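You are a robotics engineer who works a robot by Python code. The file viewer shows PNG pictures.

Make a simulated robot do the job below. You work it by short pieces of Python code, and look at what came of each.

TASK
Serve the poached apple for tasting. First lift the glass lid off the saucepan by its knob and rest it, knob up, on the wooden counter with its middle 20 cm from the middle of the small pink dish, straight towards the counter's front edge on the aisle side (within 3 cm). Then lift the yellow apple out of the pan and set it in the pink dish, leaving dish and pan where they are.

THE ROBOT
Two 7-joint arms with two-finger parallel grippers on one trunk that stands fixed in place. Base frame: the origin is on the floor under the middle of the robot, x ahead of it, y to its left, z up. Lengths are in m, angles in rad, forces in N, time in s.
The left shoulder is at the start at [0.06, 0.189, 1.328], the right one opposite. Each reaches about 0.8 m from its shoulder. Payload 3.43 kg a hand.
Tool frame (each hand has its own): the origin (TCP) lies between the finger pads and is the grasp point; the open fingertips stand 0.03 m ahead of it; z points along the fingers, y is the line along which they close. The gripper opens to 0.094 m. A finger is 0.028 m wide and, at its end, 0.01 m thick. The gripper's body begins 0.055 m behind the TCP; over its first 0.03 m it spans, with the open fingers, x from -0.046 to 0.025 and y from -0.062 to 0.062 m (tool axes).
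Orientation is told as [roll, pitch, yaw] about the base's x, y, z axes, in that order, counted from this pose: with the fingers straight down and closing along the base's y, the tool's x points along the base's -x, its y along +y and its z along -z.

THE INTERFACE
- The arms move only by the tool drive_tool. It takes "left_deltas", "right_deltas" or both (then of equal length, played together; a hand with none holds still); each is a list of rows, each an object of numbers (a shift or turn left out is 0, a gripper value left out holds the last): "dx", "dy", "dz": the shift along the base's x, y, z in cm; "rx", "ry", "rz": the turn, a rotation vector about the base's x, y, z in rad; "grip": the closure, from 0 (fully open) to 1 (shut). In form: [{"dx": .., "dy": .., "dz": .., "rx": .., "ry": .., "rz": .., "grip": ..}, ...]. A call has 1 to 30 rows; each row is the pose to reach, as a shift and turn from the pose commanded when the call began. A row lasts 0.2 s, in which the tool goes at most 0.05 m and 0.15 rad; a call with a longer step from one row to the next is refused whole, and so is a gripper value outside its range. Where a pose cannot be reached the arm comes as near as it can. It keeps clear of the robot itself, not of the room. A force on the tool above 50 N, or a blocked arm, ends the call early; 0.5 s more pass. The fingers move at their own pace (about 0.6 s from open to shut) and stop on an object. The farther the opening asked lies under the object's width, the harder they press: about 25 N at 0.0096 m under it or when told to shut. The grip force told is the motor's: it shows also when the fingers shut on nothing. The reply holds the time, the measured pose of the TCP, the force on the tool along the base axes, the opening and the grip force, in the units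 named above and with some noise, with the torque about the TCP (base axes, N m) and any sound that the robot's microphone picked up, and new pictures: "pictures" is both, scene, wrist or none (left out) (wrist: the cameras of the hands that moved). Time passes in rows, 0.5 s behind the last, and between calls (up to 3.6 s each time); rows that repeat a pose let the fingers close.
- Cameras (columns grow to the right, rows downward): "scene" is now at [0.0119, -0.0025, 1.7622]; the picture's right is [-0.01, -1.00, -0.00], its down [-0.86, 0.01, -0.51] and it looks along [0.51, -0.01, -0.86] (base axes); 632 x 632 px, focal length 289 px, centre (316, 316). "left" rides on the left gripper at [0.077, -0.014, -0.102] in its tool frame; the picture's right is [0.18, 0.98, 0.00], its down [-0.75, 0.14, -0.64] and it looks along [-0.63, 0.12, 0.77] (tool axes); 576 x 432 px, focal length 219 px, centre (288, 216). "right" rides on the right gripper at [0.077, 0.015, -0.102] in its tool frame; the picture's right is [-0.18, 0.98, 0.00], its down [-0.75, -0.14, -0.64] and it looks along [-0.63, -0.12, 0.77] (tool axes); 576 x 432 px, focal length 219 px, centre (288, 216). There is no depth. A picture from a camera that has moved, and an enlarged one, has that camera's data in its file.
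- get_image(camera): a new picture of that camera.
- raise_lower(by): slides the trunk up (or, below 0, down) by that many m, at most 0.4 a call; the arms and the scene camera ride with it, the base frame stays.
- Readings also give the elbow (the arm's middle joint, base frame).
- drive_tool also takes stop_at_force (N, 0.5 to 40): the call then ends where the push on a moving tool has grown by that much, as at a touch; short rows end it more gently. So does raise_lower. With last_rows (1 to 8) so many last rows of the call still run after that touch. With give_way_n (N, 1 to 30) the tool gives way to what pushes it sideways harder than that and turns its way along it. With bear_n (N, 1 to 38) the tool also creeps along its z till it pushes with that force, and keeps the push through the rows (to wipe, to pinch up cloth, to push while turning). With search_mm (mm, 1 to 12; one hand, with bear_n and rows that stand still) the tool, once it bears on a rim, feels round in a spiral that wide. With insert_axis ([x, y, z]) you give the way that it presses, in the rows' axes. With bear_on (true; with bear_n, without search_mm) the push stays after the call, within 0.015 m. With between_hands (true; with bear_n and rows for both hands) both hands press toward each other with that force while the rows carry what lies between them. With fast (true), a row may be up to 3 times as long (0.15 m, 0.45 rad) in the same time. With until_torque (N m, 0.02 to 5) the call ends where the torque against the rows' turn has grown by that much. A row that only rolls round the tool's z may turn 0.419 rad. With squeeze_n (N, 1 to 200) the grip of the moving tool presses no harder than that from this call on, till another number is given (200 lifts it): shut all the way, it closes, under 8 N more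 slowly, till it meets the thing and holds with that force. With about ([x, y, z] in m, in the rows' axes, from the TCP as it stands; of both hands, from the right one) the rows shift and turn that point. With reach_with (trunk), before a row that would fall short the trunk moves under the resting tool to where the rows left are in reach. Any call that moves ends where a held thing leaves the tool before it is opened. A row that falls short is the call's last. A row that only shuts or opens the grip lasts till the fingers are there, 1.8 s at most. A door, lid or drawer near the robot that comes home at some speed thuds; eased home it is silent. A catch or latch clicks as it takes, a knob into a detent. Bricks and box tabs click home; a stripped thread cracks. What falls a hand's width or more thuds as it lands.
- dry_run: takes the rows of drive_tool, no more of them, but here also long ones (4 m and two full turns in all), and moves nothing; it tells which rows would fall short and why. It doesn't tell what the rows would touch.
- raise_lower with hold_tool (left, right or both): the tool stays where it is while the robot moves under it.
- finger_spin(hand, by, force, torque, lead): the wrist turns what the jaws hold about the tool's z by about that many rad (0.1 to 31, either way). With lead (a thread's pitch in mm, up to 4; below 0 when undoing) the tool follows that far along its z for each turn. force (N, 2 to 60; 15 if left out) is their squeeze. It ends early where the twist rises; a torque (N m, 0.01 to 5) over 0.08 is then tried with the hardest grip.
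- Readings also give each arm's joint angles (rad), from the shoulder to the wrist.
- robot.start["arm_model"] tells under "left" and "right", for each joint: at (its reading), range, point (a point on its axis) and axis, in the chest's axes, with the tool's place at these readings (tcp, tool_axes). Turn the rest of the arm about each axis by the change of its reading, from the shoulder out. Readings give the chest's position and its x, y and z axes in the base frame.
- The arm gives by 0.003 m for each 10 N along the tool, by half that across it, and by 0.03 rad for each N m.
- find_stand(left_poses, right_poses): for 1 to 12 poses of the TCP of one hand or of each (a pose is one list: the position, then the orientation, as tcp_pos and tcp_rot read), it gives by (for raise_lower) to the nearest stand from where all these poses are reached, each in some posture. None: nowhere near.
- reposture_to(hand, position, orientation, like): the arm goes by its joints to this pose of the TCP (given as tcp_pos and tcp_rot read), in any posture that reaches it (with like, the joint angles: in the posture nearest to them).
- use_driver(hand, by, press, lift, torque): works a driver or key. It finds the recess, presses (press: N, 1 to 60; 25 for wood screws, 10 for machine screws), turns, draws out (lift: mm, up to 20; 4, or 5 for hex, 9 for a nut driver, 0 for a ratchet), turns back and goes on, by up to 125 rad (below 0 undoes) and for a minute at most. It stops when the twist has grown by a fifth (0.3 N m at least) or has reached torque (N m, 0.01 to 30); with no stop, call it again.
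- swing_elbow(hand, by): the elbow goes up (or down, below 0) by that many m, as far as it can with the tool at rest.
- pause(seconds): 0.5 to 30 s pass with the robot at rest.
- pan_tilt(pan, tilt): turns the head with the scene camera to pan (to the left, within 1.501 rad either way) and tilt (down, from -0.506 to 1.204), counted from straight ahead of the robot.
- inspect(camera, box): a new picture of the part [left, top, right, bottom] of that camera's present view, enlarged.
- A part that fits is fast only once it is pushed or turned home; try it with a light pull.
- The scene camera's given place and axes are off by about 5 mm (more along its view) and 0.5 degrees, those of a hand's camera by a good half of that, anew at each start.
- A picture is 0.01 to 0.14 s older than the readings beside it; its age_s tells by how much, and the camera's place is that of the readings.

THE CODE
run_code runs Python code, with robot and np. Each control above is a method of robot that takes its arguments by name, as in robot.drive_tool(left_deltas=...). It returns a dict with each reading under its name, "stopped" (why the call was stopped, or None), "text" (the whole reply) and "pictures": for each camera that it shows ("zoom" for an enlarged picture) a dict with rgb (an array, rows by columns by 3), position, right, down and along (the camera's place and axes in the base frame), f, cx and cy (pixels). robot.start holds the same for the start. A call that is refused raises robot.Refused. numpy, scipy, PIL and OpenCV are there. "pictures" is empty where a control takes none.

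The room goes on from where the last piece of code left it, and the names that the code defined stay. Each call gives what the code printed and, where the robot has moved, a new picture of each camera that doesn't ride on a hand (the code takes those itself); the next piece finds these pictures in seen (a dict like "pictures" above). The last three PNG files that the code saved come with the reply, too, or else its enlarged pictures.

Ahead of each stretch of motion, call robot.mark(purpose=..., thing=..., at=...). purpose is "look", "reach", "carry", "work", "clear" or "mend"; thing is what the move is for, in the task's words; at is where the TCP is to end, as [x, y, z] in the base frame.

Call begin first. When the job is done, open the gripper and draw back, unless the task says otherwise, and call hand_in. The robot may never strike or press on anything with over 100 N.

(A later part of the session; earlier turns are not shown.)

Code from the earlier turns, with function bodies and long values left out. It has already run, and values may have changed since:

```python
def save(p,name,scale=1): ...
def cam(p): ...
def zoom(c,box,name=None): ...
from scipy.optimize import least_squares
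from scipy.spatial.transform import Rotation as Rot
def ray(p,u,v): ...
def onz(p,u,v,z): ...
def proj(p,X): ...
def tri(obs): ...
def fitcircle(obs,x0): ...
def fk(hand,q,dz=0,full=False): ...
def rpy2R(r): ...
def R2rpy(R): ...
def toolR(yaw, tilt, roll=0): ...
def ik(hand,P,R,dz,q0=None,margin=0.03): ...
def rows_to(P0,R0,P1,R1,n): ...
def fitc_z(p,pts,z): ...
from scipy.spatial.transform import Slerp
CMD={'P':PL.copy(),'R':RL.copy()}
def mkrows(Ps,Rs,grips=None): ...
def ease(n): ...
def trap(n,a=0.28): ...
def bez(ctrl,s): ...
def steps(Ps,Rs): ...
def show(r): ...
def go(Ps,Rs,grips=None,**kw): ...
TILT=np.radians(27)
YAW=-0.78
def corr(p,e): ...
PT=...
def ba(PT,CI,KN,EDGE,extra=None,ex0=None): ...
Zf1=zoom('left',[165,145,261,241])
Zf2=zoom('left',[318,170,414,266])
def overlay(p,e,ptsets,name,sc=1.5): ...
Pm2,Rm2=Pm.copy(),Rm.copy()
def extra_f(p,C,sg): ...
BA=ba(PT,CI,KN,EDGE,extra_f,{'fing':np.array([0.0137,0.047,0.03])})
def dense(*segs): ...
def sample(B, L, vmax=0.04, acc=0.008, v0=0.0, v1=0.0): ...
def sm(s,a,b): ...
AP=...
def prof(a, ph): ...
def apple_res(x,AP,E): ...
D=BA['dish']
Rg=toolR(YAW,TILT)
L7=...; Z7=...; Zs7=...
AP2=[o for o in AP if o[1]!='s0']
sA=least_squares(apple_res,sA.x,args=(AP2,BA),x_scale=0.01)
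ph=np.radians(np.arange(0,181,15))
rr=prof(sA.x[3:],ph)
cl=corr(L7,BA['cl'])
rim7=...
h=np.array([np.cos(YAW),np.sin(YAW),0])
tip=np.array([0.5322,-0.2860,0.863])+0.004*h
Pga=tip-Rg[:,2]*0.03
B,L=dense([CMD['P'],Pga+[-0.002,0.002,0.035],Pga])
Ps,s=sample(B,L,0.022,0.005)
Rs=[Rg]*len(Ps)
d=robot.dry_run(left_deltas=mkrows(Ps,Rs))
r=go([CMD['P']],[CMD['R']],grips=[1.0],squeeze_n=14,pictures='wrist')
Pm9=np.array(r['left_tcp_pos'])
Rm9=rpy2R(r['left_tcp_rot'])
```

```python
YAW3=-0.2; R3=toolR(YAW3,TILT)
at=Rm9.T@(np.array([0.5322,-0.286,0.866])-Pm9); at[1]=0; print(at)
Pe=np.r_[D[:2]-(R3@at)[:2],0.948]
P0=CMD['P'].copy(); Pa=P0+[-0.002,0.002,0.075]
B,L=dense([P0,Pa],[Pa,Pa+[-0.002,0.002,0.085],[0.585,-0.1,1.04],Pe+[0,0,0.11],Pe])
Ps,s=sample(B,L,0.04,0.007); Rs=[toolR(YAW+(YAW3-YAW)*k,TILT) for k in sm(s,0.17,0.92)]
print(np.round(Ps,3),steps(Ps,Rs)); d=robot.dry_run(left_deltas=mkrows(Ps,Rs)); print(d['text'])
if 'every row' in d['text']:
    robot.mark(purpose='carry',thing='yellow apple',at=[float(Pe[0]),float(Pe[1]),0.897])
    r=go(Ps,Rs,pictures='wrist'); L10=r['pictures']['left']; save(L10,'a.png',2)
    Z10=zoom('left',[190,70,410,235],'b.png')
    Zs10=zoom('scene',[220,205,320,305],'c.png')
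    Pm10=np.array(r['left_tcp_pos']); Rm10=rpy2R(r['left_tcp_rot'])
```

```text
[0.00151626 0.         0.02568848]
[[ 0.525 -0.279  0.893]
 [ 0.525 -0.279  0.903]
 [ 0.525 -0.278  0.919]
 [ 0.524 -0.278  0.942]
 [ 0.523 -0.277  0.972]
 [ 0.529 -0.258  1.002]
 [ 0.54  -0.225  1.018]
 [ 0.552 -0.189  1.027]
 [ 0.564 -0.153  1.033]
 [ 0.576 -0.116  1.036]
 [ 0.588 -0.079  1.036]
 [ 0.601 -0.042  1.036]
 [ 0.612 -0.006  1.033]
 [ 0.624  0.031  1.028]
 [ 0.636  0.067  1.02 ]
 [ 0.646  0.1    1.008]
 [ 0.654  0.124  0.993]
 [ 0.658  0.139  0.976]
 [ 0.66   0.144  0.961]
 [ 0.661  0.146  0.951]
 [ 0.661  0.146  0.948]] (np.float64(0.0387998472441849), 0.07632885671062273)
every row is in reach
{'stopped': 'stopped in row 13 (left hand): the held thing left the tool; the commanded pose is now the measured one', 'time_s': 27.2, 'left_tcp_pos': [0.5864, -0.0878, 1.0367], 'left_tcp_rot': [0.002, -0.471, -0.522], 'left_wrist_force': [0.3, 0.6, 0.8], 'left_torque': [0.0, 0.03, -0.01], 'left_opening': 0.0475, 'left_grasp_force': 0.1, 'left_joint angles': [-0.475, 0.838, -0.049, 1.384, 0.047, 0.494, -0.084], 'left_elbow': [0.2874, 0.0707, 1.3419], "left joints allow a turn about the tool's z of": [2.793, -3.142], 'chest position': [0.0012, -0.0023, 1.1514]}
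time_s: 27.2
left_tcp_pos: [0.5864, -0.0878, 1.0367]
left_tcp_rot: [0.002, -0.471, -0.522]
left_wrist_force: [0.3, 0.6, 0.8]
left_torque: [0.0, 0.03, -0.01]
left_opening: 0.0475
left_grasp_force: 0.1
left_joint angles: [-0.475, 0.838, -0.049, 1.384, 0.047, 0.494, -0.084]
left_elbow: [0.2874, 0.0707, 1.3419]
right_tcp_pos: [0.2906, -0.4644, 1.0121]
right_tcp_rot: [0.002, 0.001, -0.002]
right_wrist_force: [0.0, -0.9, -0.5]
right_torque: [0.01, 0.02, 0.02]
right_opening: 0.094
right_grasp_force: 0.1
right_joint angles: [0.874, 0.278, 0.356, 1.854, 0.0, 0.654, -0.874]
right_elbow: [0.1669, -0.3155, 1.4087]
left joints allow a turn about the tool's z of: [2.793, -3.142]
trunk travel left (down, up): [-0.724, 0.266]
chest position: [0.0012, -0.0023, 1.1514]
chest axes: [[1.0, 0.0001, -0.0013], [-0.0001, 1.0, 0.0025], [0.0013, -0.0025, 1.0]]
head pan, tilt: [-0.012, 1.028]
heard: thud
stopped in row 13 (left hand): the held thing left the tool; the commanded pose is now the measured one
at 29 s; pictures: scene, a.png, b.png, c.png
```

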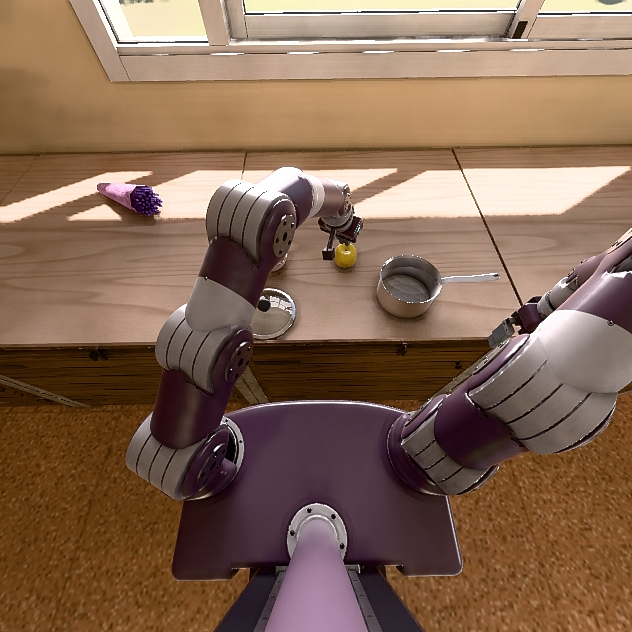

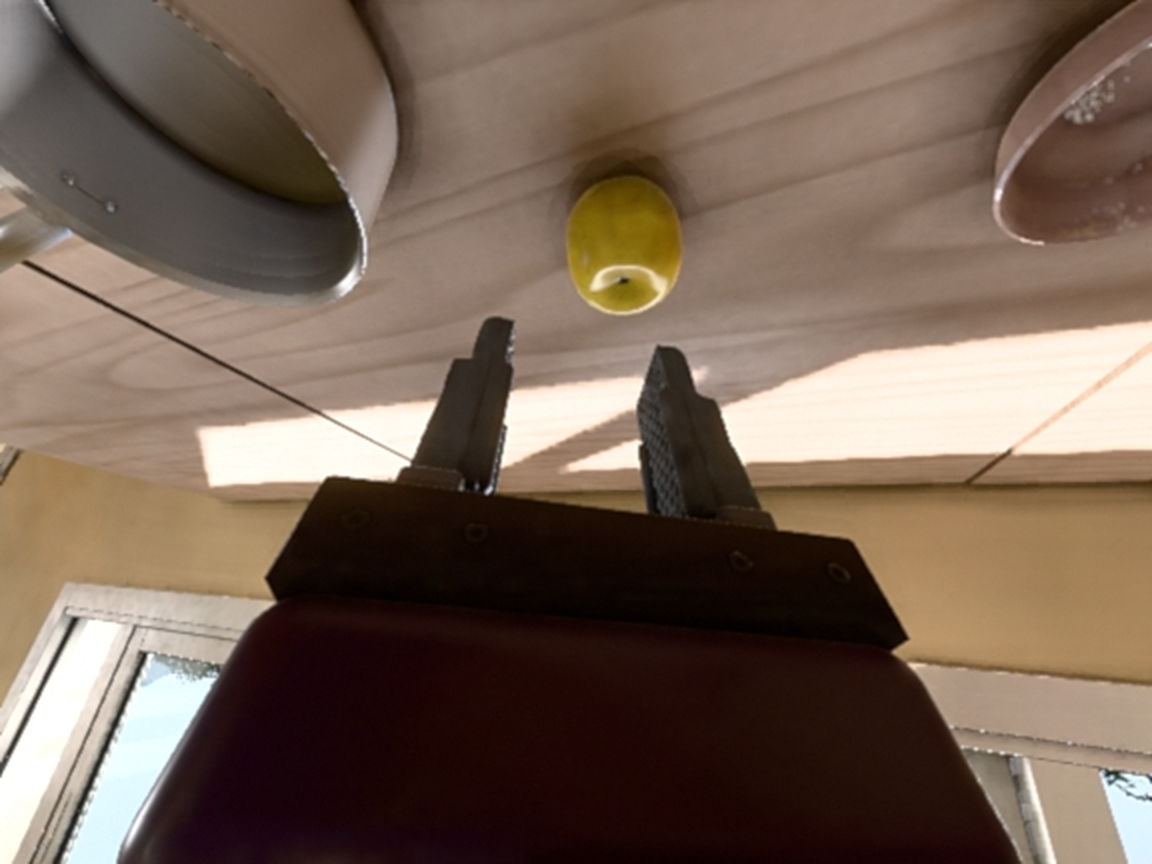

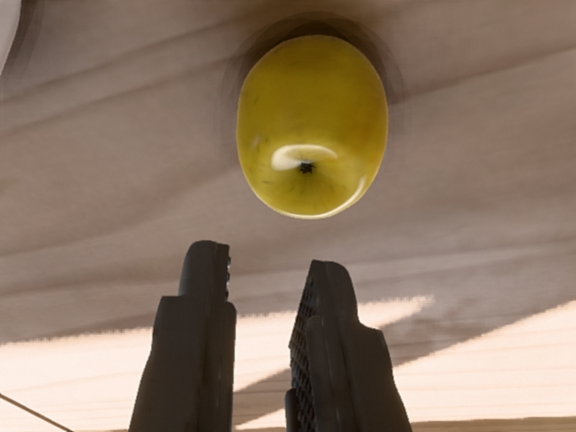

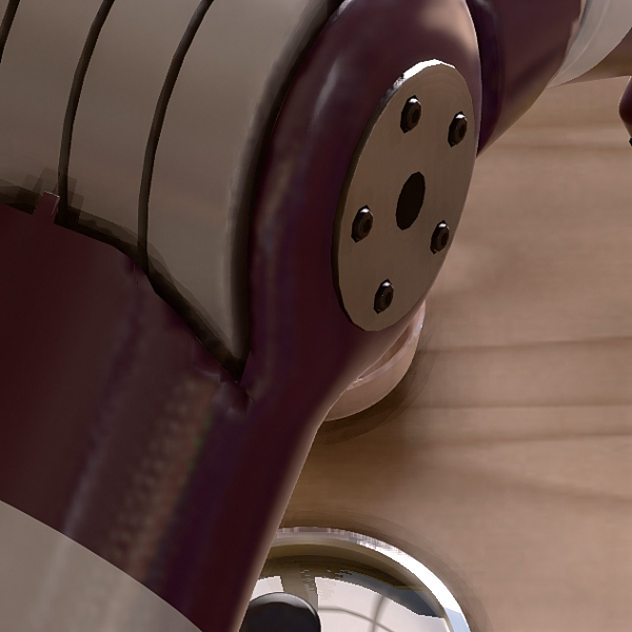

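```python
Z11=zoom('left',[264,74,360,170],'a.png'); print(cam(Z11))
Zs11=zoom('scene',[320,230,372,282],'b.png'); print(cam(Zs11))
R11=robot.get_image(camera='right')['pictures']['right']; save(R11,'c.png',2); print(cam(R11))
```

```text
{'position': array([ 0.4773, -0.0433,  1.0912]), 'right': array([ 0.3479,  0.9336, -0.0857]), 'down': array([ 0.3982, -0.0644,  0.915 ]), 'along': array([ 0.8488, -0.3524, -0.3942]), 'f': 984.8, 'cx': 180.0, 'cy': 639.0, 'age_s': 0.026}
{'position': array([ 0.0122, -0.0031,  1.5862]), 'right': array([-0.0126, -0.9999, -0.0014]), 'down': array([-0.8573,  0.0115, -0.5146]), 'along': array([ 0.5146, -0.0053, -0.8574]), 'f': 3513.4, 'cx': -48.6, 'cy': 1045.2, 'age_s': 0.03}
{'position': array([ 0.2134, -0.4503,  1.1147]), 'right': array([1.837e-01, 9.829e-01, 1.000e-04]), 'down': array([ 0.7563, -0.1415,  0.6387]), 'along': array([ 0.6278, -0.1174, -0.7695]), 'f': 218.9, 'cx': 288.0, 'cy': 216.0, 'age_s': 0.015}
at 29 s; pictures: a.png, b.png, c.png
```

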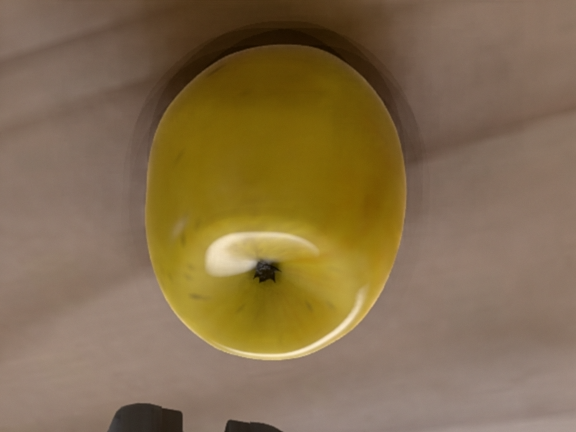

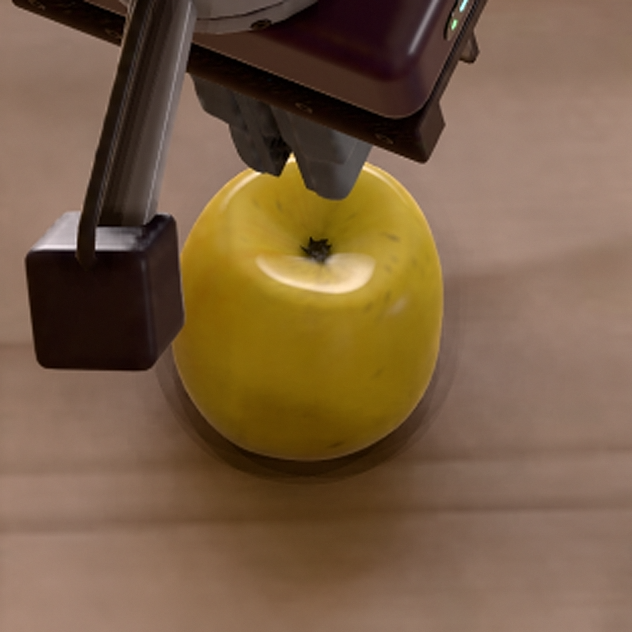

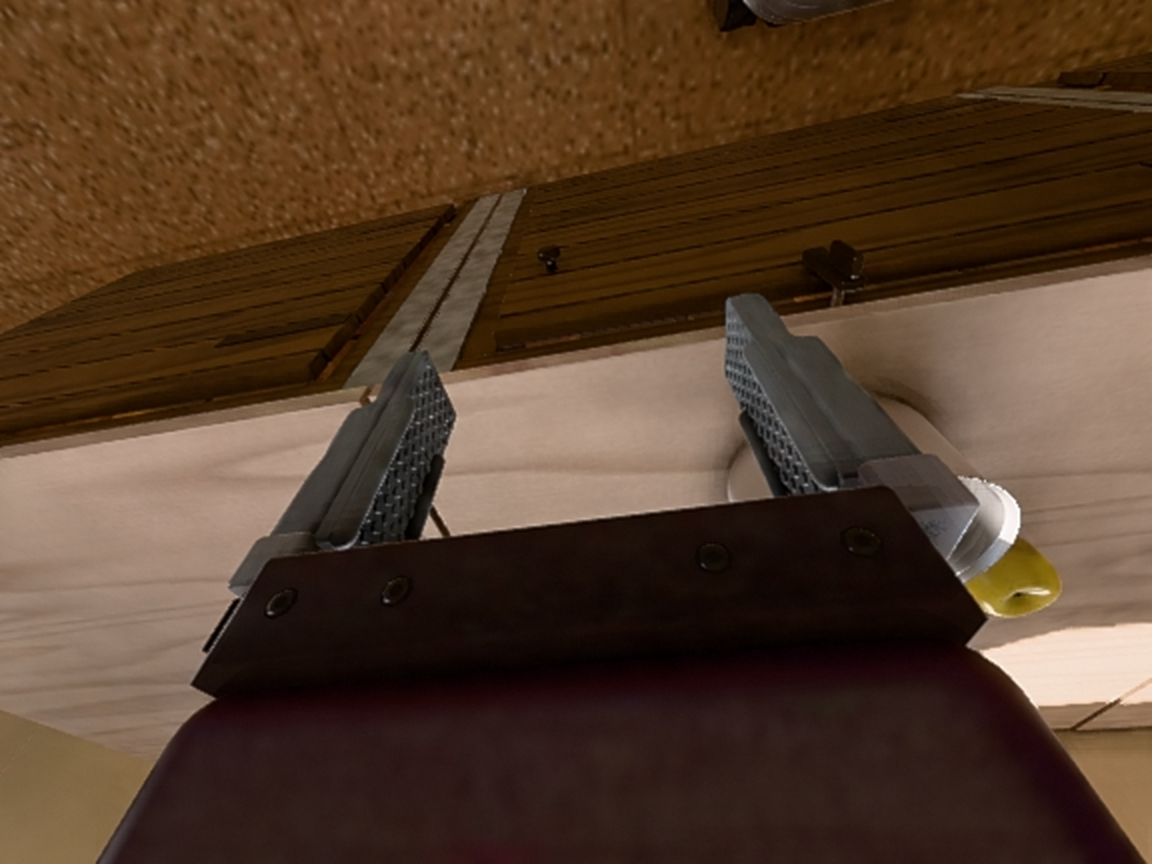

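```python
Zr11=zoom('right',[468,254,552,317],'a.png')
import cv2
def contour(p,box=None,n=40):
    hsv=cv2.cvtColor(cv2.GaussianBlur(p['rgb'],(3,3),0),cv2.COLOR_RGB2HSV)
    m=((hsv[...,0]>=17)&(hsv[...,0]<=38)&(hsv[...,1]>150)&(hsv[...,2]>70)).astype(np.uint8)
    m=cv2.morphologyEx(m,cv2.MORPH_OPEN,np.ones((3,3)))
    c=max(cv2.findContours(m,cv2.RETR_EXTERNAL,cv2.CHAIN_APPROX_NONE)[0],key=cv2.contourArea)[:,0,:]
    return c[np.linspace(0,len(c)-1,n).astype(int)]+0.5
AQ=[('l','l11',Z11,[(146,210),(149,165),(163,115),(195,77),(235,52),(280,44),(325,52),(365,79),(393,122),(406,180),(403,228),(388,278),(360,322),(320,350),(275,360),(230,353),(190,329),(160,285)]),
    ('s','s11',Zs11,[(173,345),(182,385),(208,425),(250,451),(300,460),(350,454),(395,430),(425,385),(441,335),(442,285),(433,235),(410,195),(375,165),(182,255),(200,213),(240,173)])]
sB=least_squares(apple_res,[0.67,-0.1,0.865,0.04,0,0,0],args=(AQ,BA),x_scale=0.01); print(np.round(sB.x,4),np.round(sB.fun*1000,1))
rr=prof(sB.x[3:],ph); print(np.round(np.c_[rr*np.sin(ph),sB.x[2]+rr*np.cos(ph)],4))
print(tri([(corr(Z11,BA['cl']),265,271),(corr(Zs11,BA['cs']),317,249)]))
```

```text
[ 6.745e-01 -1.085e-01  8.643e-01  4.020e-02  2.100e-03  8.000e-04
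 -1.200e-03] [ 0.1  0.2  0.8 -0.  -0.2 -0.4 -0.5 -0.8 -0.8 -0.1  0.1 -0.4 -0.1 -0.
 -0.1 -0.2 -0.2 -0.4 -0.1  0.4  0.8  0.4 -0.1  0.2  0.6 -0.4 -0.  -0.4
 -0.3 -0.   0.5  0.4  0.6  0.4  0.2  0.1 -0.1]
[[0.     0.9061]
 [0.0109 0.9048]
 [0.0209 0.9005]
 [0.0289 0.8932]
 [0.0337 0.8838]
 [0.036  0.8739]
 [0.0369 0.8643]
 [0.0371 0.8543]
 [0.0352 0.844 ]
 [0.0297 0.8346]
 [0.0209 0.828 ]
 [0.0106 0.8249]
 [0.     0.8241]]
(array([ 0.66878211, -0.10810112,  0.89250821]), [0.0001, 0.0001])
at 29 s; pictures: a.png
```

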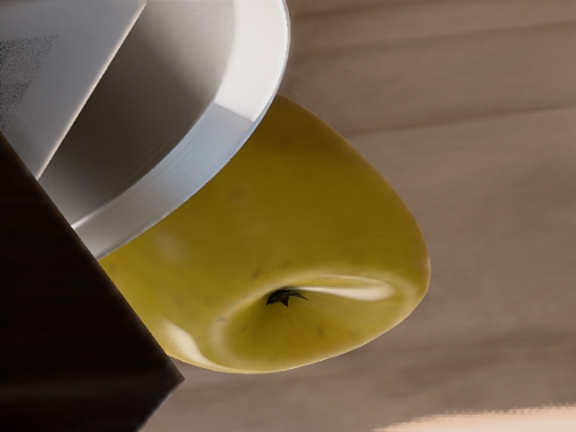

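```python
def on_tool_x(Z,uv,x):
    a,d=ray(corr(Z,BA['cl']),*uv); a=Rm2.T@(a-Pm2); d=Rm2.T@d; return a+d*(x-a[0])/d[0]
for uv in [(655,82),(610,72),(545,63),(500,88),(410,240),(310,246),(235,350),(190,425),(120,495),(0,650),(560,265)]:
    print(uv,np.round(on_tool_x(Zf1,(uv[0]/2,uv[1]/2),0.0137),4),np.round(on_tool_x(Zf1,(uv[0]/2,uv[1]/2),0.012),4))
for uv in [(524,71),(566,75),(615,82),(650,120),(730,280),(828,320),(950,530),(1135,815)]:
    print(uv,np.round(on_tool_x(Zf2,(uv[0]/2,uv[1]/2),0.0137),4),np.round(on_tool_x(Zf2,(uv[0]/2,uv[1]/2),0.012),4))
for dz in (-0.18,):
  for name,P in [('apple',[0.668,-0.105,0.876]),('appleup',[0.655,-0.1,0.96]),('dish',[0.665,0.144,0.888]),('dishup',[0.665,0.144,0.95])]:
    yaw=np.arctan2(P[1]-0.189,P[0]-0.06)
    for t in range(0,61,1):
        q,e=ik('left',np.array(P),toolR(yaw,np.radians(t)),dz)
        if e<0.0005: break
    print(name,round(yaw,2),t,np.round(q,2))
```

```text
(655, 82) [ 0.0137 -0.0471  0.0298] [ 0.012  -0.0479  0.0332]
(610, 72) [ 0.0137 -0.0503  0.0302] [ 0.012  -0.0512  0.0336]
(545, 63) [ 0.0137 -0.0547  0.0298] [ 0.012  -0.0557  0.0333]
(500, 88) [ 0.0137 -0.0564  0.025 ] [ 0.012  -0.0575  0.0283]
(410, 240) [ 0.0137 -0.0557  0.0037] [ 0.012  -0.0567  0.0065]
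(310, 246) [ 0.0137 -0.0606  0.0013] [ 0.012  -0.0618  0.004 ]
(235, 350) [ 0.0137 -0.0605 -0.0103] [ 0.012  -0.0616 -0.0079]
(190, 425) [ 0.0137 -0.06   -0.0175] [ 0.012  -0.0611 -0.0153]
(120, 495) [ 0.0137 -0.0607 -0.0239] [ 0.012  -0.0619 -0.0219]
(0, 650) [ 0.0137 -0.0608 -0.0359] [ 0.012  -0.062  -0.0341]
(560, 265) [ 0.0137 -0.0467  0.0036] [ 0.012  -0.0475  0.0064]
(524, 71) [0.0137 0.0469 0.0297] [0.012  0.0485 0.0331]
(566, 75) [0.0137 0.0505 0.0303] [0.012  0.0522 0.0337]
(615, 82) [0.0137 0.0546 0.0305] [0.012  0.0564 0.0339]
(650, 120) [0.0137 0.0558 0.0253] [0.012  0.0576 0.0286]
(730, 280) [0.0137 0.0549 0.0045] [0.012  0.0567 0.0073]
(828, 320) [0.0137 0.0608 0.0015] [0.012  0.0628 0.0042]
(950, 530) [ 0.0137  0.0603 -0.0189] [ 0.012   0.0623 -0.0168]
(1135, 815) [ 0.0137  0.061  -0.0398] [ 0.012   0.063  -0.0382]
apple -0.45 25 [-0.45  1.72 -0.21  0.34 -0.    0.86  0.  ]
appleup -0.45 21 [-0.45  1.38 -0.11  0.57 -0.    0.93  0.  ]
dish -0.07 9 [-0.07  1.39 -0.1   0.76 -0.    0.93  0.  ]
dishup -0.07 11 [-0.07  1.25 -0.13  0.91 -0.    0.93  0.  ]
at 29 s; pictures: none, as the robot has not moved
```

```python
zz=np.array([0.838,0.84,0.845,0.85,0.855,0.86,0.865,0.87,0.875,0.881]); rin=np.array([0.0245,0.033,0.0425,0.047,0.0497,0.0513,0.0528,0.0542,0.0555,0.057])
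def fingerpts(op):
    return np.array([[x,op/2+(0.0145 if z<0.004 else (0.0095 if z<0.027 else 0.008)),z] for x in (-0.014,0,0.014) for z in np.arange(-0.03,0.0301,0.002)])
for zt in (0.006,0.010,0.013,0.016):
  for tl in (15,20,28):
    out=[]
    for op in (0.072,0.079):
      for drop in (0,0.004,0.008):
        R=toolR(0,np.radians(tl)); X=(fingerpts(op)-[0,0,zt])@R.T+[0,0,0.875+drop]
        X=X[X[:,2]<0.881]; out.append(round(float((np.interp(X[:,2],zz,rin)-np.hypot(X[:,0],X[:,1])).min()*1000),1))
    print(zt,tl,out)
```

```text
0.006 15 [0.8, 2.9, 4.1, -2.7, -0.3, 0.9]
0.006 20 [0.6, 2.8, 4.0, -2.9, -0.4, 0.8]
0.006 28 [0.5, 2.7, 3.8, -3.0, -0.4, 0.7]
0.01 15 [3.3, 4.5, 5.6, -0.1, 1.2, 2.4]
0.01 20 [3.2, 4.5, 5.6, -0.2, 1.3, 2.4]
0.01 28 [2.6, 3.6, 5.6, -0.7, 0.3, 2.5]
0.013 15 [4.3, 5.5, 6.7, 0.9, 2.1, 3.3]
0.013 20 [3.6, 5.6, 6.8, 0.3, 2.1, 3.3]
0.013 28 [2.8, 5.7, 6.9, -0.5, 2.2, 3.4]
0.016 15 [5.0, 6.2, 7.3, 1.6, 2.8, 3.9]
0.016 20 [5.0, 6.2, 7.3, 1.6, 2.8, 3.9]
0.016 28 [3.0, 6.2, 7.4, -0.3, 2.8, 3.9]
at 29 s; pictures: none, as the robot has not moved
```

```python
print(tri([(corr(Z11,BA['cl']),265,271),(corr(Zs11,BA['cs']),317,249),(corr(Zr11,BA['cr']),285,297)]))
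YAW4=-0.45; T4=np.radians(29); R4=toolR(YAW4,T4)
A2=np.array([0.674,-0.1085,0.8645]); Pg2=A2-R4[:,2]*0.011; print(Pg2)
B,L=dense([CMD['P'],[0.625,-0.088,1.0],Pg2-R4[:,2]*0.07,Pg2])
Ps,s=sample(B,L,0.03,0.005)
sl=Slerp([0,1],Rot.from_matrix([CMD['R'],R4])); Rs=[sl(k).as_matrix() for k in sm(s,0,0.6)]
gr=[0.0]*len(Ps)
print(np.round(Ps,3)); d=robot.dry_run(left_deltas=mkrows(Ps,Rs,gr)); print(d['text'])
if 'every row' in d['text']:
    robot.mark(purpose='mend',thing='yellow apple',at=[float(v) for v in Pg2])
    r=go(Ps,Rs,gr,squeeze_n=200,pictures='wrist'); L12=r['pictures']['left']; save(L12,'a.png',2)
    Z12=zoom('left',[200,120,380,255],'b.png')
    Pm12=np.array(r['left_tcp_pos']); Rm12=rpy2R(r['left_tcp_rot'])
```

```text
(array([ 0.67049822, -0.10848594,  0.89040033]), [0.0003, 0.0004, 0.0005])
[ 0.669198   -0.10618037  0.87412082]
[[ 0.588 -0.088  1.035]
 [ 0.593 -0.088  1.03 ]
 [ 0.6   -0.088  1.022]
 [ 0.608 -0.088  1.009]
 [ 0.618 -0.089  0.992]
 [ 0.628 -0.091  0.971]
 [ 0.639 -0.094  0.946]
 [ 0.648 -0.097  0.923]
 [ 0.655 -0.1    0.905]
 [ 0.661 -0.102  0.892]
 [ 0.665 -0.104  0.882]
 [ 0.668 -0.106  0.876]
 [ 0.669 -0.106  0.874]]
every row is in reach
{'stopped': None, 'time_s': 31.6, 'left_tcp_pos': [0.6673, -0.1043, 0.8742], 'left_tcp_rot': [-0.005, -0.51, -0.456], 'left_wrist_force': [-0.4, -0.2, 0.4], 'left_torque': [0.01, -0.01, -0.01], 'left_opening': 0.0939, 'left_grasp_force': 0.0, 'left_joint angles': [-0.445, 1.496, -0.113, 0.712, 0.023, 0.536, -0.028], 'left_elbow': [0.3483, 0.0498, 1.1544], "left joints allow a turn about the tool's z of": [2.967, -2.967], 'chest position': [0.0021, -0.0025, 1.1519]}
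at 32 s; pictures: scene, a.png, b.png
```

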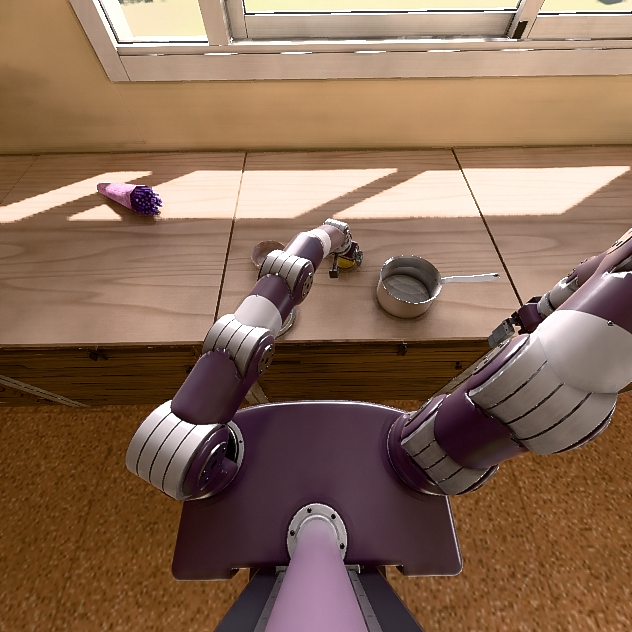

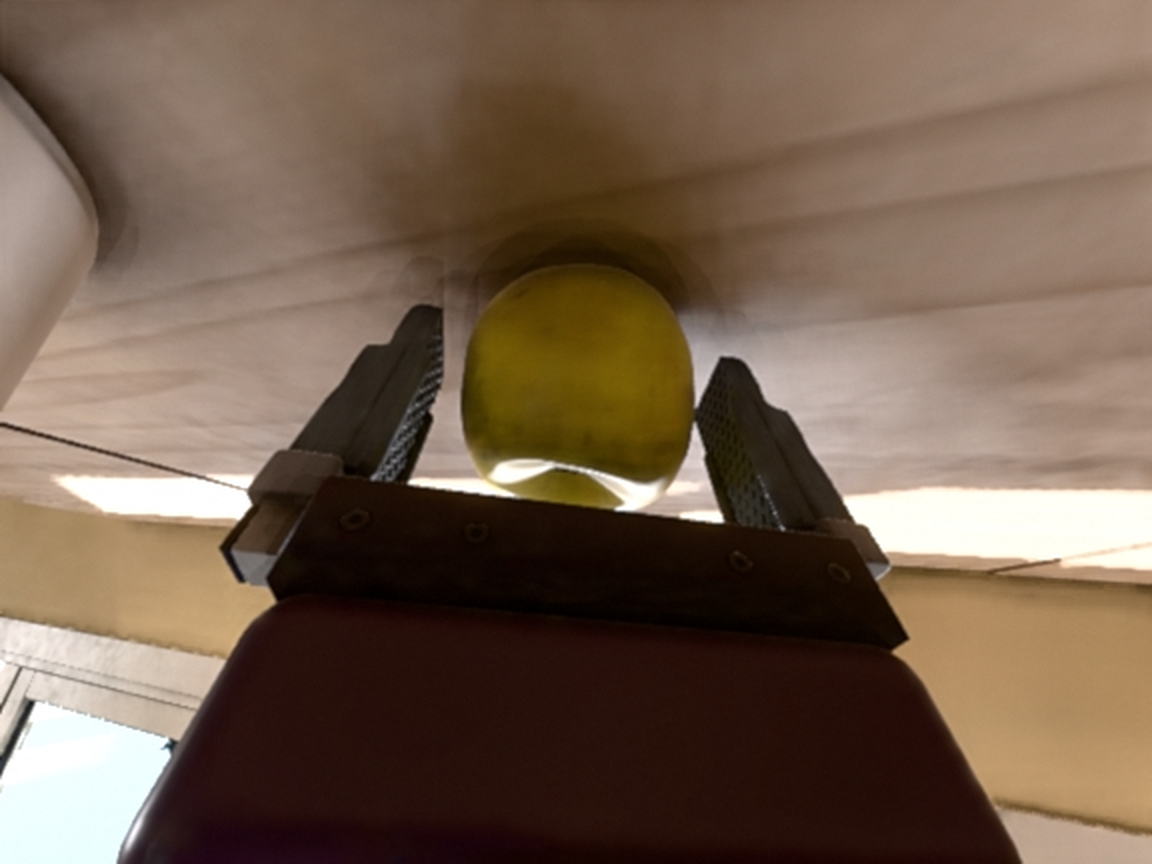

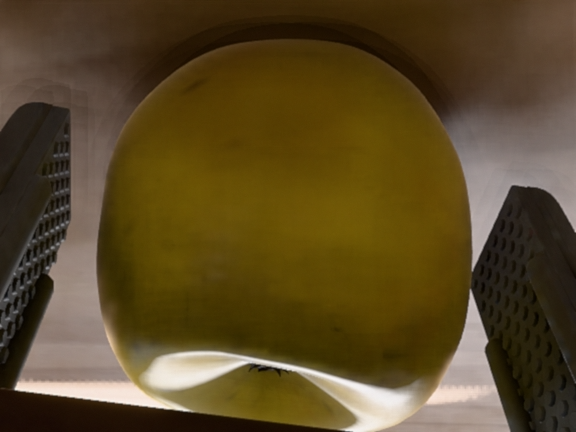

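```python
AQ.append(('l','l12',Z12,[(97,270),(101,210),(115,145),(150,92),(200,57),(260,39),(330,42),(390,68),(440,118),(465,180),(472,260),(464,330),(440,385),(410,415),(105,325),(130,378),(160,402)]))
AQ.append(('r','r11',Zr11,[(282,97),(330,125),(385,180),(420,230),(430,272),(415,310),(370,340),(300,366),(240,373),(180,360)]))
sB=least_squares(apple_res,sB.x,args=(AQ,BA),x_scale=0.01); print(np.round(sB.x,4),np.round(sB.fun*1000,1))
rr=prof(sB.x[3:],ph); print(np.round(np.c_[rr*np.sin(ph),sB.x[2]+rr*np.cos(ph)],4))
print('in tool',Rm12.T@(sB.x[:3]-Pm12))
```

```text
[ 6.738e-01 -1.075e-01  8.649e-01  3.850e-02 -6.000e-04  5.000e-04
 -2.300e-03] [ 0.7  1.   1.3  0.3  0.1 -0.4 -0.7 -1.4 -1.7 -0.9 -1.  -1.6 -0.5  0.6
  1.2  1.2  0.7 -0.  -1.  -0.4  0.4  0.5  0.3  0.9  1.3  0.4  1.1  0.2
  0.2  0.7  1.5 -0.9 -0.6  0.  -2.  -1.2 -0.8 -0.9 -0.6  0.1  0.5  0.2
 -0.2 -0.1  0.8  0.6  0.1 -0.3 -3.1 -2.8 -3.   0.2  1.3  1.9  1.8  1.7
  1.2 -0.1  0.1  0.7  0.4 -0.1  0.1 -0.2]
[[0.     0.9009]
 [0.0096 0.9008]
 [0.0197 0.8989]
 [0.0286 0.8935]
 [0.0341 0.8846]
 [0.0362 0.8746]
 [0.0368 0.8649]
 [0.0369 0.855 ]
 [0.0351 0.8447]
 [0.0291 0.8358]
 [0.0197 0.8309]
 [0.0094 0.8298]
 [0.     0.8299]]
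in tool [-1.80034640e-03  6.37453786e-05  1.16691790e-02]
at 32 s; pictures: none, as the robot has not moved
```

```python
r=go([CMD['P']],[CMD['R']],grips=[1.0],pictures='wrist')
Z13=zoom('left',[200,120,380,255],'b.png')
Pm13=np.array(r['left_tcp_pos']); Rm13=rpy2R(r['left_tcp_rot'])
```

```text
{'stopped': None, 'time_s': 32.5, 'left_tcp_pos': [0.6671, -0.1043, 0.8738], 'left_tcp_rot': [-0.008, -0.507, -0.455], 'left_wrist_force': [-0.5, 1.0, 1.5], 'left_mean force': [-0.29, 0.0, 0.55], 'left_torque': [-0.04, 0.01, 0.01], 'left_opening': 0.0724, 'left_grasp_force': 24.8, 'left_joint angles': [-0.445, 1.504, -0.117, 0.7, 0.023, 0.546, -0.028], 'left_elbow': [0.3511, 0.0502, 1.1583], "left joints allow a turn about the tool's z of": [2.967, -2.967], 'chest position': [0.0019, -0.0024, 1.1519]}
at 33 s; pictures: scene, b.png
```

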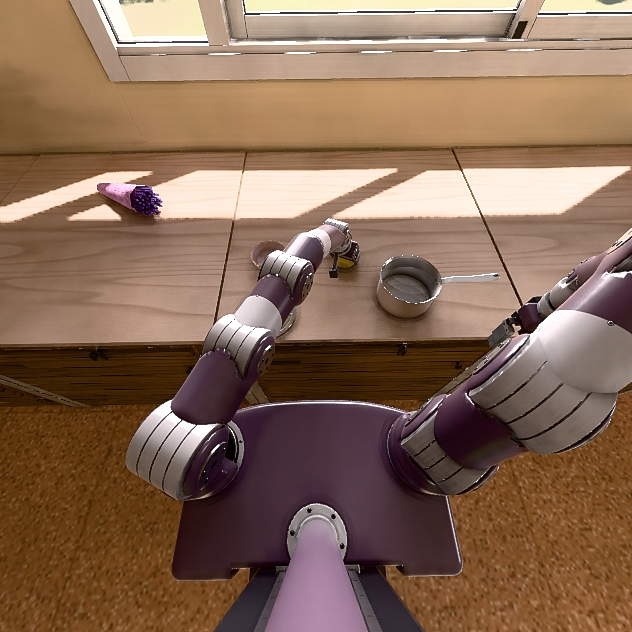

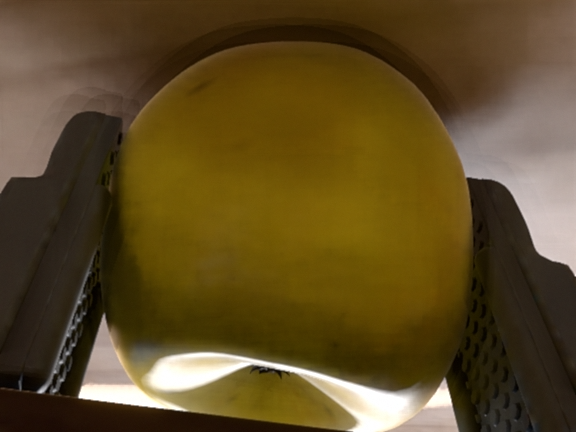

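```python
at2=Rm13.T@(sB.x[:3]-Pm13); at2[1]=0; print(at2)
YAW5=-0.15; T5=np.radians(26); R5=toolR(YAW5,T5)
Pe=np.r_[D[:2]-(R5@at2)[:2],0.922]; print(Pe)
P0=CMD['P'].copy(); Pa=P0+[-0.001,0.001,0.012]
B,L=dense([P0,Pa],[Pa,Pa+[-0.008,0.004,0.08],[0.66,0.02,0.975],Pe+[0,0,0.08],Pe])
Ps,s=sample(B,L,0.03,0.005); Rs=[toolR(YAW4+(YAW5-YAW4)*k,T4+(T5-T4)*k) for k in sm(s,0.08,0.9)]
print(np.round(Ps,3),steps(Ps,Rs)); d=robot.dry_run(left_deltas=mkrows(Ps,Rs)); print(d['text'])
if 'every row' in d['text']:
    robot.mark(purpose='carry',thing='yellow apple',at=[float(Pe[0]),float(Pe[1]),0.885])
    r=go(Ps,Rs,pictures='wrist'); L14=r['pictures']['left']; save(L14,'a.png',2)
    Z14=zoom('left',[200,120,380,255],'b.png')
    Z14d=zoom('left',[170,60,410,240],'c.png')
    Pm14=np.array(r['left_tcp_pos']); Rm14=rpy2R(r['left_tcp_rot'])
```

```text
[-0.00218662  0.          0.0114004 ]
[0.6638777  0.14489882 0.922     ]
[[ 0.669 -0.106  0.877]
 [ 0.668 -0.105  0.884]
 [ 0.667 -0.104  0.896]
 [ 0.666 -0.098  0.912]
 [ 0.664 -0.084  0.93 ]
 [ 0.663 -0.062  0.946]
 [ 0.662 -0.035  0.957]
 [ 0.662 -0.006  0.966]
 [ 0.662  0.024  0.971]
 [ 0.662  0.053  0.974]
 [ 0.662  0.083  0.973]
 [ 0.663  0.11   0.968]
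 [ 0.663  0.13   0.957]
 [ 0.664  0.14   0.944]
 [ 0.664  0.144  0.932]
 [ 0.664  0.145  0.924]
 [ 0.664  0.145  0.922]] (np.float64(0.029898195421856927), 0.050489072764242)
every row is in reach
{'stopped': None, 'time_s': 36.4, 'left_tcp_pos': [0.6613, 0.146, 0.9213], 'left_tcp_rot': [-0.009, -0.455, -0.154], 'left_wrist_force': [-0.2, 0.1, -2.6], 'left_torque': [-0.01, -0.02, -0.03], 'left_opening': 0.0724, 'left_grasp_force': 25.0, 'left_joint angles': [-0.051, 1.035, 0.079, 1.234, 0.162, 0.344, -0.246], 'left_elbow': [0.3571, 0.1755, 1.271], "left joints allow a turn about the tool's z of": [2.793, -3.142], 'chest position': [0.0022, -0.0019, 1.1529]}
at 36 s; pictures: scene, a.png, b.png, c.png
```

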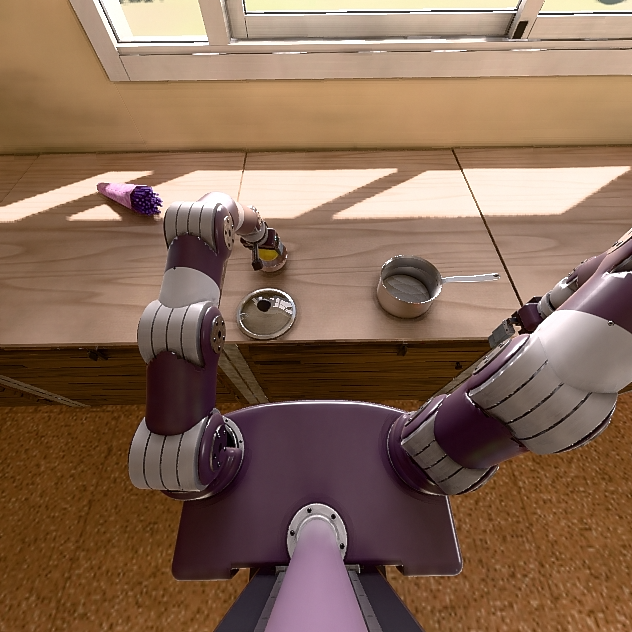

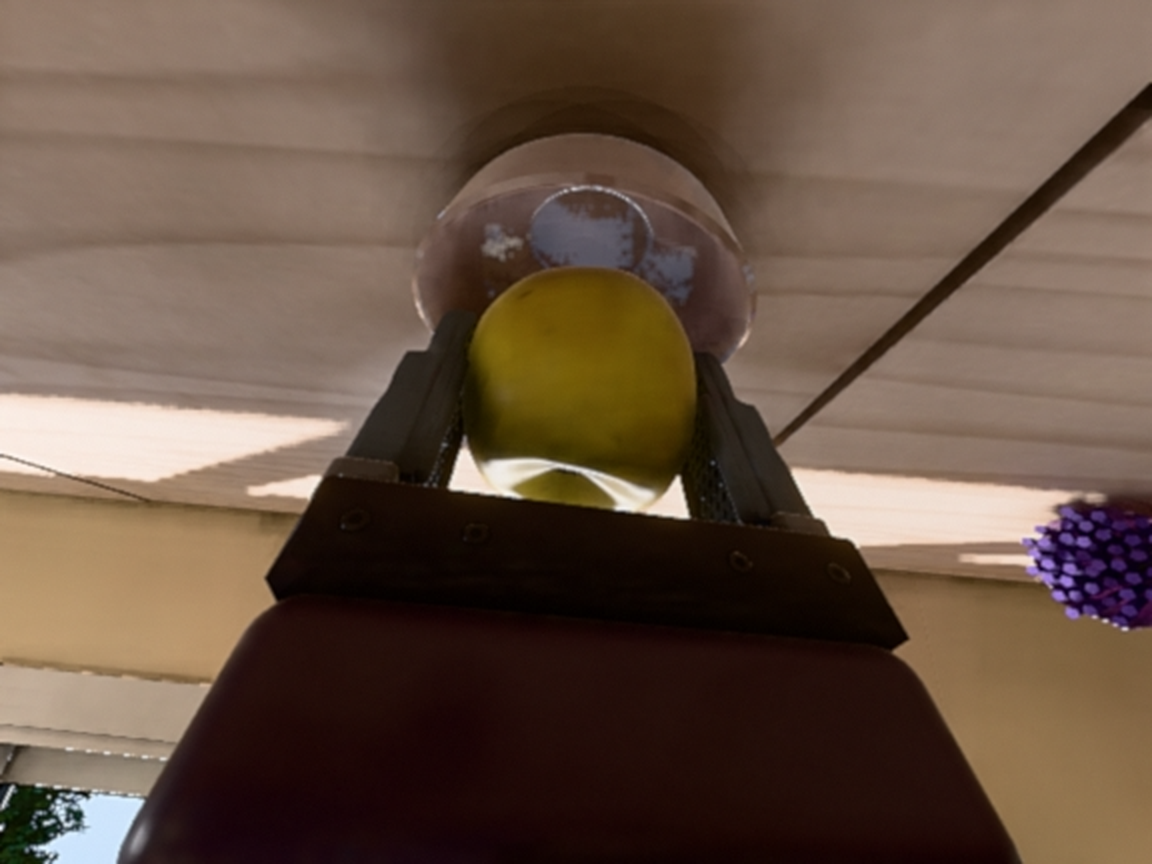

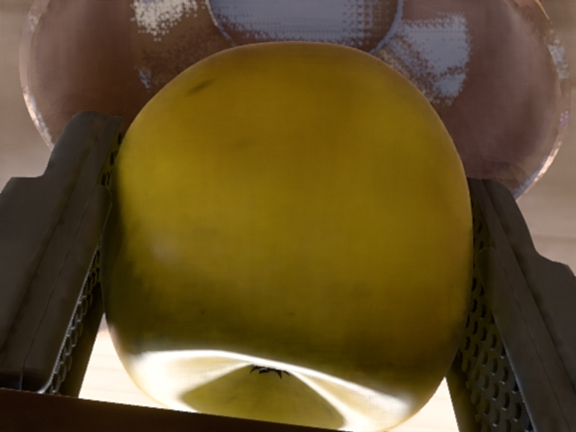

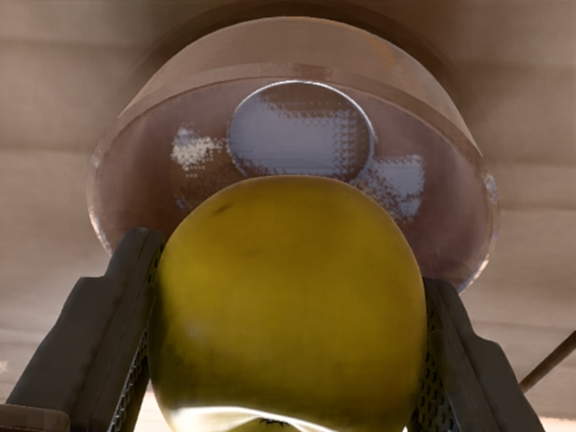

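```python
cl=corr(Z14d,BA['cl'])
rim14=[(86,190),(94,150),(125,108),(180,78),(240,65),(300,64),(370,77),(430,106),(475,150),(496,195),(498,230),(484,267),(466,290),(93,228),(108,256)]
fl14=[(230,138),(240,105),(268,86),(303,81),(345,93),(370,122),(374,150),(362,175),(240,170)]
for z in (0.877,0.879,0.881,0.883): print(z,fitc_z(cl,rim14,z))
for z in (0.833,0.836,0.839): print(z,fitc_z(cl,fl14,z))
print('apple centre',Pm14+Rm14@at2, CMD['P'],Pm14)
Zs14=zoom('scene',[225,225,345,345],'a.png')
```

```text
0.877 (array([0.6746, 0.1446, 0.0603]), np.float64(0.0003))
0.879 (array([0.672 , 0.1447, 0.0592]), np.float64(0.0003))
0.881 (array([0.6695, 0.1449, 0.058 ]), np.float64(0.0003))
0.883 (array([0.6669, 0.145 , 0.0568]), np.float64(0.0003))
0.833 (array([0.6752, 0.1453, 0.0249]), np.float64(0.0004))
0.836 (array([0.6725, 0.1454, 0.0244]), np.float64(0.0004))
0.839 (array([0.6698, 0.1455, 0.0239]), np.float64(0.0003))
apple centre [0.66817573 0.14482886 0.91202082] [0.6638777  0.14489882 0.922     ] [0.6613 0.146  0.9213]
at 36 s; pictures: a.png
```

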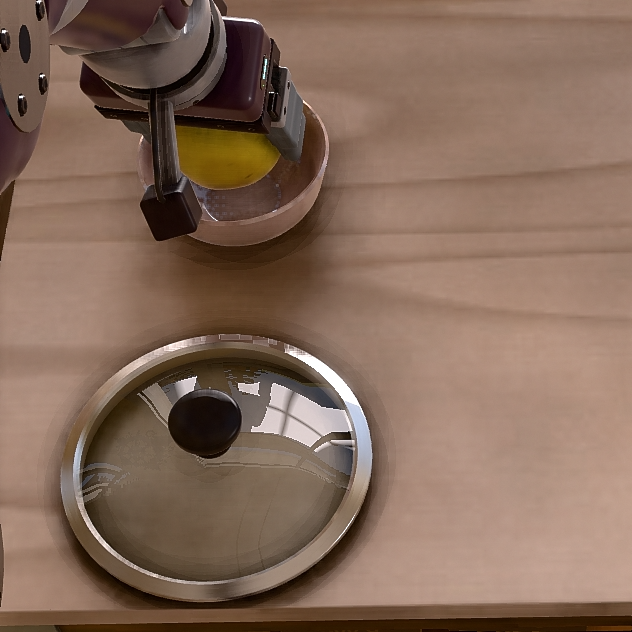

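```python
ds=(0.005,0.010,0.015,0.020,0.025,0.029,0.032,0.035,0.037,0.039,0.041,0.043,0.045)
Ps=[CMD['P']+[0.003*min(1,d/0.015),0,-d] for d in ds]
r=go(Ps,[CMD['R']]*len(Ps),stop_at_force=2.5,pictures='wrist'); L15=r['pictures']['left']; save(L15,'a.png',2)
Zs15=zoom('scene',[235,222,305,292],'b.png')
```

```text
{'stopped': "stopped in row 9 (left hand): the force on the tool changed by as much as was asked; the commanded pose now lies on the row's line, as far along as the tool got", 'time_s': 38.6, 'left_tcp_pos': [0.6658, 0.1475, 0.8888], 'left_tcp_rot': [-0.007, -0.455, -0.154], 'left_wrist_force': [0.2, -0.8, -0.3], 'left_torque': [0.04, -0.02, -0.07], 'left_opening': 0.0724, 'left_grasp_force': 24.9, 'left_joint angles': [-0.051, 1.114, 0.087, 1.176, 0.175, 0.314, -0.258], 'left_elbow': [0.361, 0.1759, 1.2468], "left joints allow a turn about the tool's z of": [2.793, -3.142], 'chest position': [0.0021, -0.002, 1.1529]}
time_s: 38.6
left_tcp_pos: [0.6658, 0.1475, 0.8888]
left_tcp_rot: [-0.007, -0.455, -0.154]
left_wrist_force: [0.2, -0.8, -0.3]
left_torque: [0.04, -0.02, -0.07]
left_opening: 0.0724
left_grasp_force: 24.9
left_joint angles: [-0.051, 1.114, 0.087, 1.176, 0.175, 0.314, -0.258]
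left_elbow: [0.361, 0.1759, 1.2468]
right_tcp_pos: [0.2905, -0.4631, 1.0128]
right_tcp_rot: [0.001, 0.001, -0.002]
right_wrist_force: [-1.1, -0.3, 0.3]
right_torque: [0.01, -0.02, -0.02]
right_opening: 0.094
right_grasp_force: 0.1
right_joint angles: [0.876, 0.278, 0.356, 1.854, 0.0, 0.654, -0.876]
right_elbow: [0.168, -0.3137, 1.4137]
left joints allow a turn about the tool's z of: [2.793, -3.142]
trunk travel left (down, up): [-0.724, 0.266]
chest position: [0.0021, -0.002, 1.1529]
chest axes: [[1.0, 0.0, -0.0019], [0.0, 1.0, 0.0009], [0.0019, -0.0009, 1.0]]
head pan, tilt: [-0.012, 1.028]
stopped in row 9 (left hand): the force on the tool changed by as much as was asked; the commanded pose now lies on the row's line, as far along as the tool got
at 39 s; pictures: scene, a.png, b.png
```

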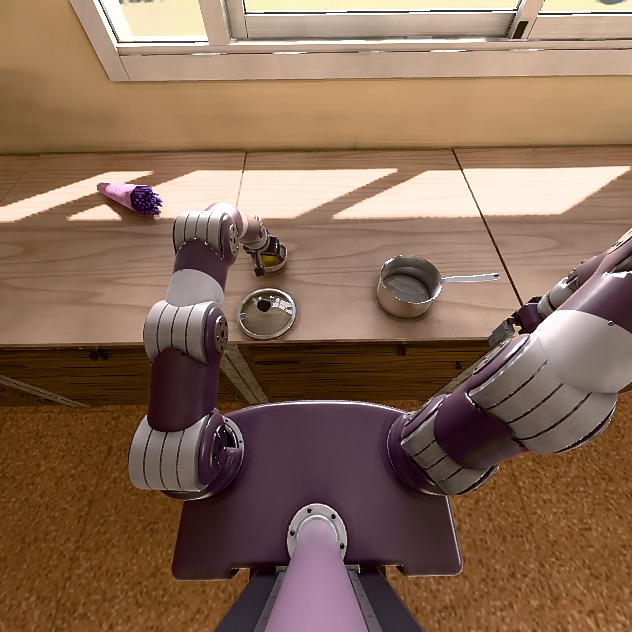

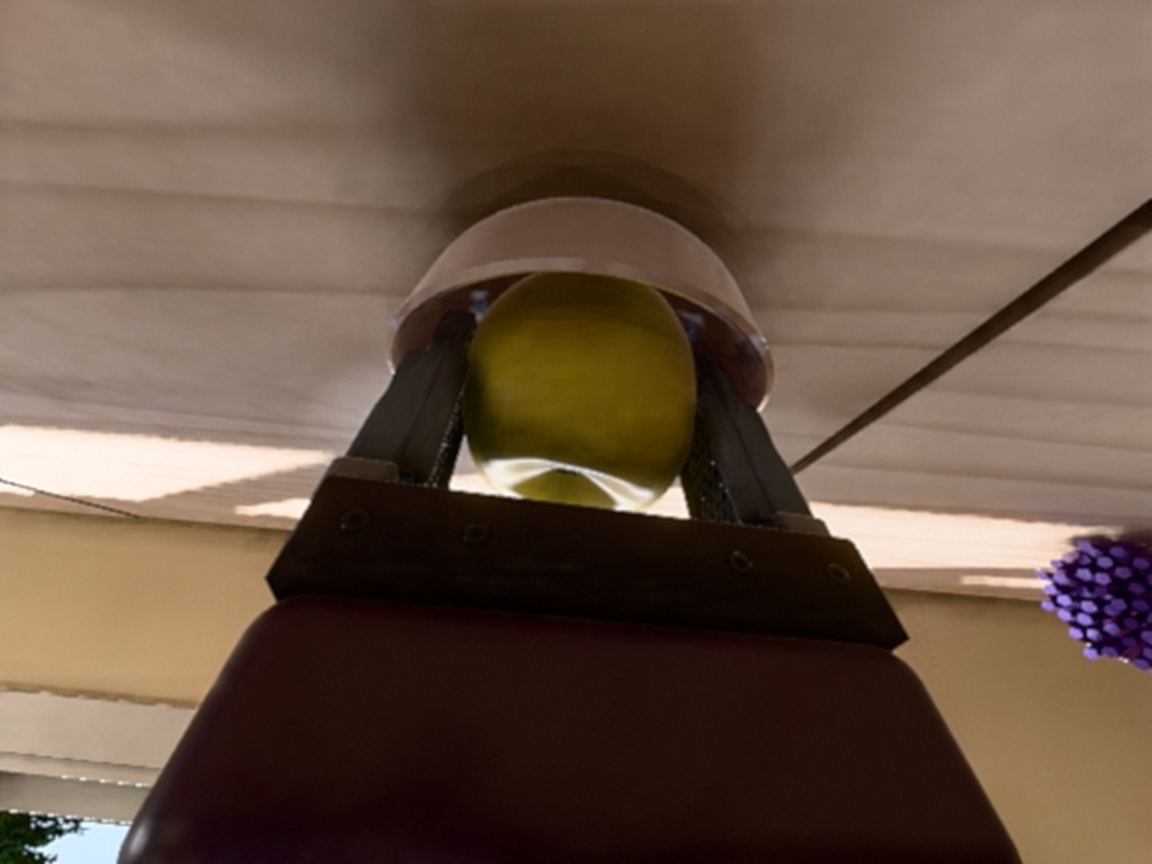

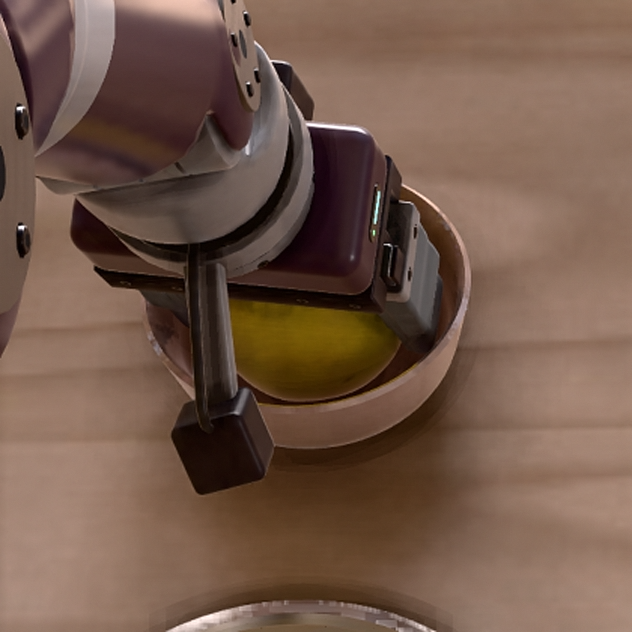

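```python
CMD['R']=R5
Pend=np.array([0.56,0.20,1.04])
robot.mark(purpose='clear',thing='yellow apple',at=[float(v) for v in Pend])
P0=CMD['P'].copy(); Pa=P0+[-0.008,0.0012,0.045]
B,L=dense([P0,Pa],[Pa,Pa+[-0.009,0.0014,0.05],Pend])
Ps,s=sample(B,L,0.035,0.006); Rs=[R5]*len(Ps)
gr=[0.15 if P[2]<P0[2]+0.045 else 0.0 for P in Ps]
print(np.round(Ps,3),gr); d=robot.dry_run(left_deltas=mkrows(Ps,Rs,gr)); print(d['text'])
r=go([CMD['P']],[CMD['R']],grips=[0.15],pictures='wrist'); save(r['pictures']['left'],'a.png',2)
if r['left_grasp_force']<3 and 'every row' in d['text'] and not r['stopped']:
    r=go(Ps,Rs,gr,pictures='wrist'); L16=r['pictures']['left']; save(L16,'b.png',2); print(r['text'][-200:])
    Zs16=zoom('scene',[220,225,345,350],'c.png')
```

```text
[[0.665 0.148 0.892]
 [0.664 0.148 0.9  ]
 [0.661 0.148 0.914]
 [0.658 0.149 0.933]
 [0.65  0.152 0.957]
 [0.632 0.16  0.981]
 [0.612 0.171 1.002]
 [0.594 0.181 1.017]
 [0.579 0.189 1.027]
 [0.569 0.195 1.034]
 [0.562 0.199 1.039]
 [0.56  0.2   1.04 ]] [0.15, 0.15, 0.15, 0.15, 0.0, 0.0, 0.0, 0.0, 0.0, 0.0, 0.0, 0.0]
every row is in reach
{'stopped': None, 'time_s': 39.2, 'left_tcp_pos': [0.6659, 0.1473, 0.8887], 'left_tcp_rot': [-0.007, -0.455, -0.154], 'left_wrist_force': [0.5, 1.8, 0.2], 'left_mean force': [0.26, 0.21, -0.57], 'left_torque': [0.0, -0.03, 0.03], 'left_opening': 0.077, 'left_grasp_force': 0.0, 'left_joint angles': [-0.052, 1.115, 0.087, 1.175, 0.168, 0.314, -0.251], 'left_elbow': [0.3641, 0.1709, 1.2467], "left joints allow a turn about the tool's z of": [2.793, -3.142], 'chest position': [0.0021, -0.0016, 1.1529]}
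{'stopped': None, 'time_s': 42.1, 'left_tcp_pos': [0.5588, 0.2, 1.0392], 'left_tcp_rot': [-0.008, -0.46, -0.154], 'left_wrist_force': [-0.4, -0.5, -4.3], 'left_torque': [0.01, -0.02, 0.04], 'left_opening': 0.0797, 'left_grasp_force': 0.0, 'left_joint angles': [0.065, 0.473, 0.188, 1.724, 0.33, 0.321, -0.511], 'left_elbow': [0.2565, 0.1996, 1.396], "left joints allow a turn about the tool's z of": [2.443, -3.491], 'chest position': [0.002, -0.0016, 1.1529]}
91]
trunk travel left (down, up): [-0.724, 0.266]
chest position: [0.002, -0.0016, 1.1529]
chest axes: [[1.0, 0.0, -0.0019], [0.0, 1.0, 0.0006], [0.0019, -0.0006, 1.0]]
head pan, tilt: [-0.012, 1.028]
at 43 s; pictures: scene, a.png, b.png, c.png
```

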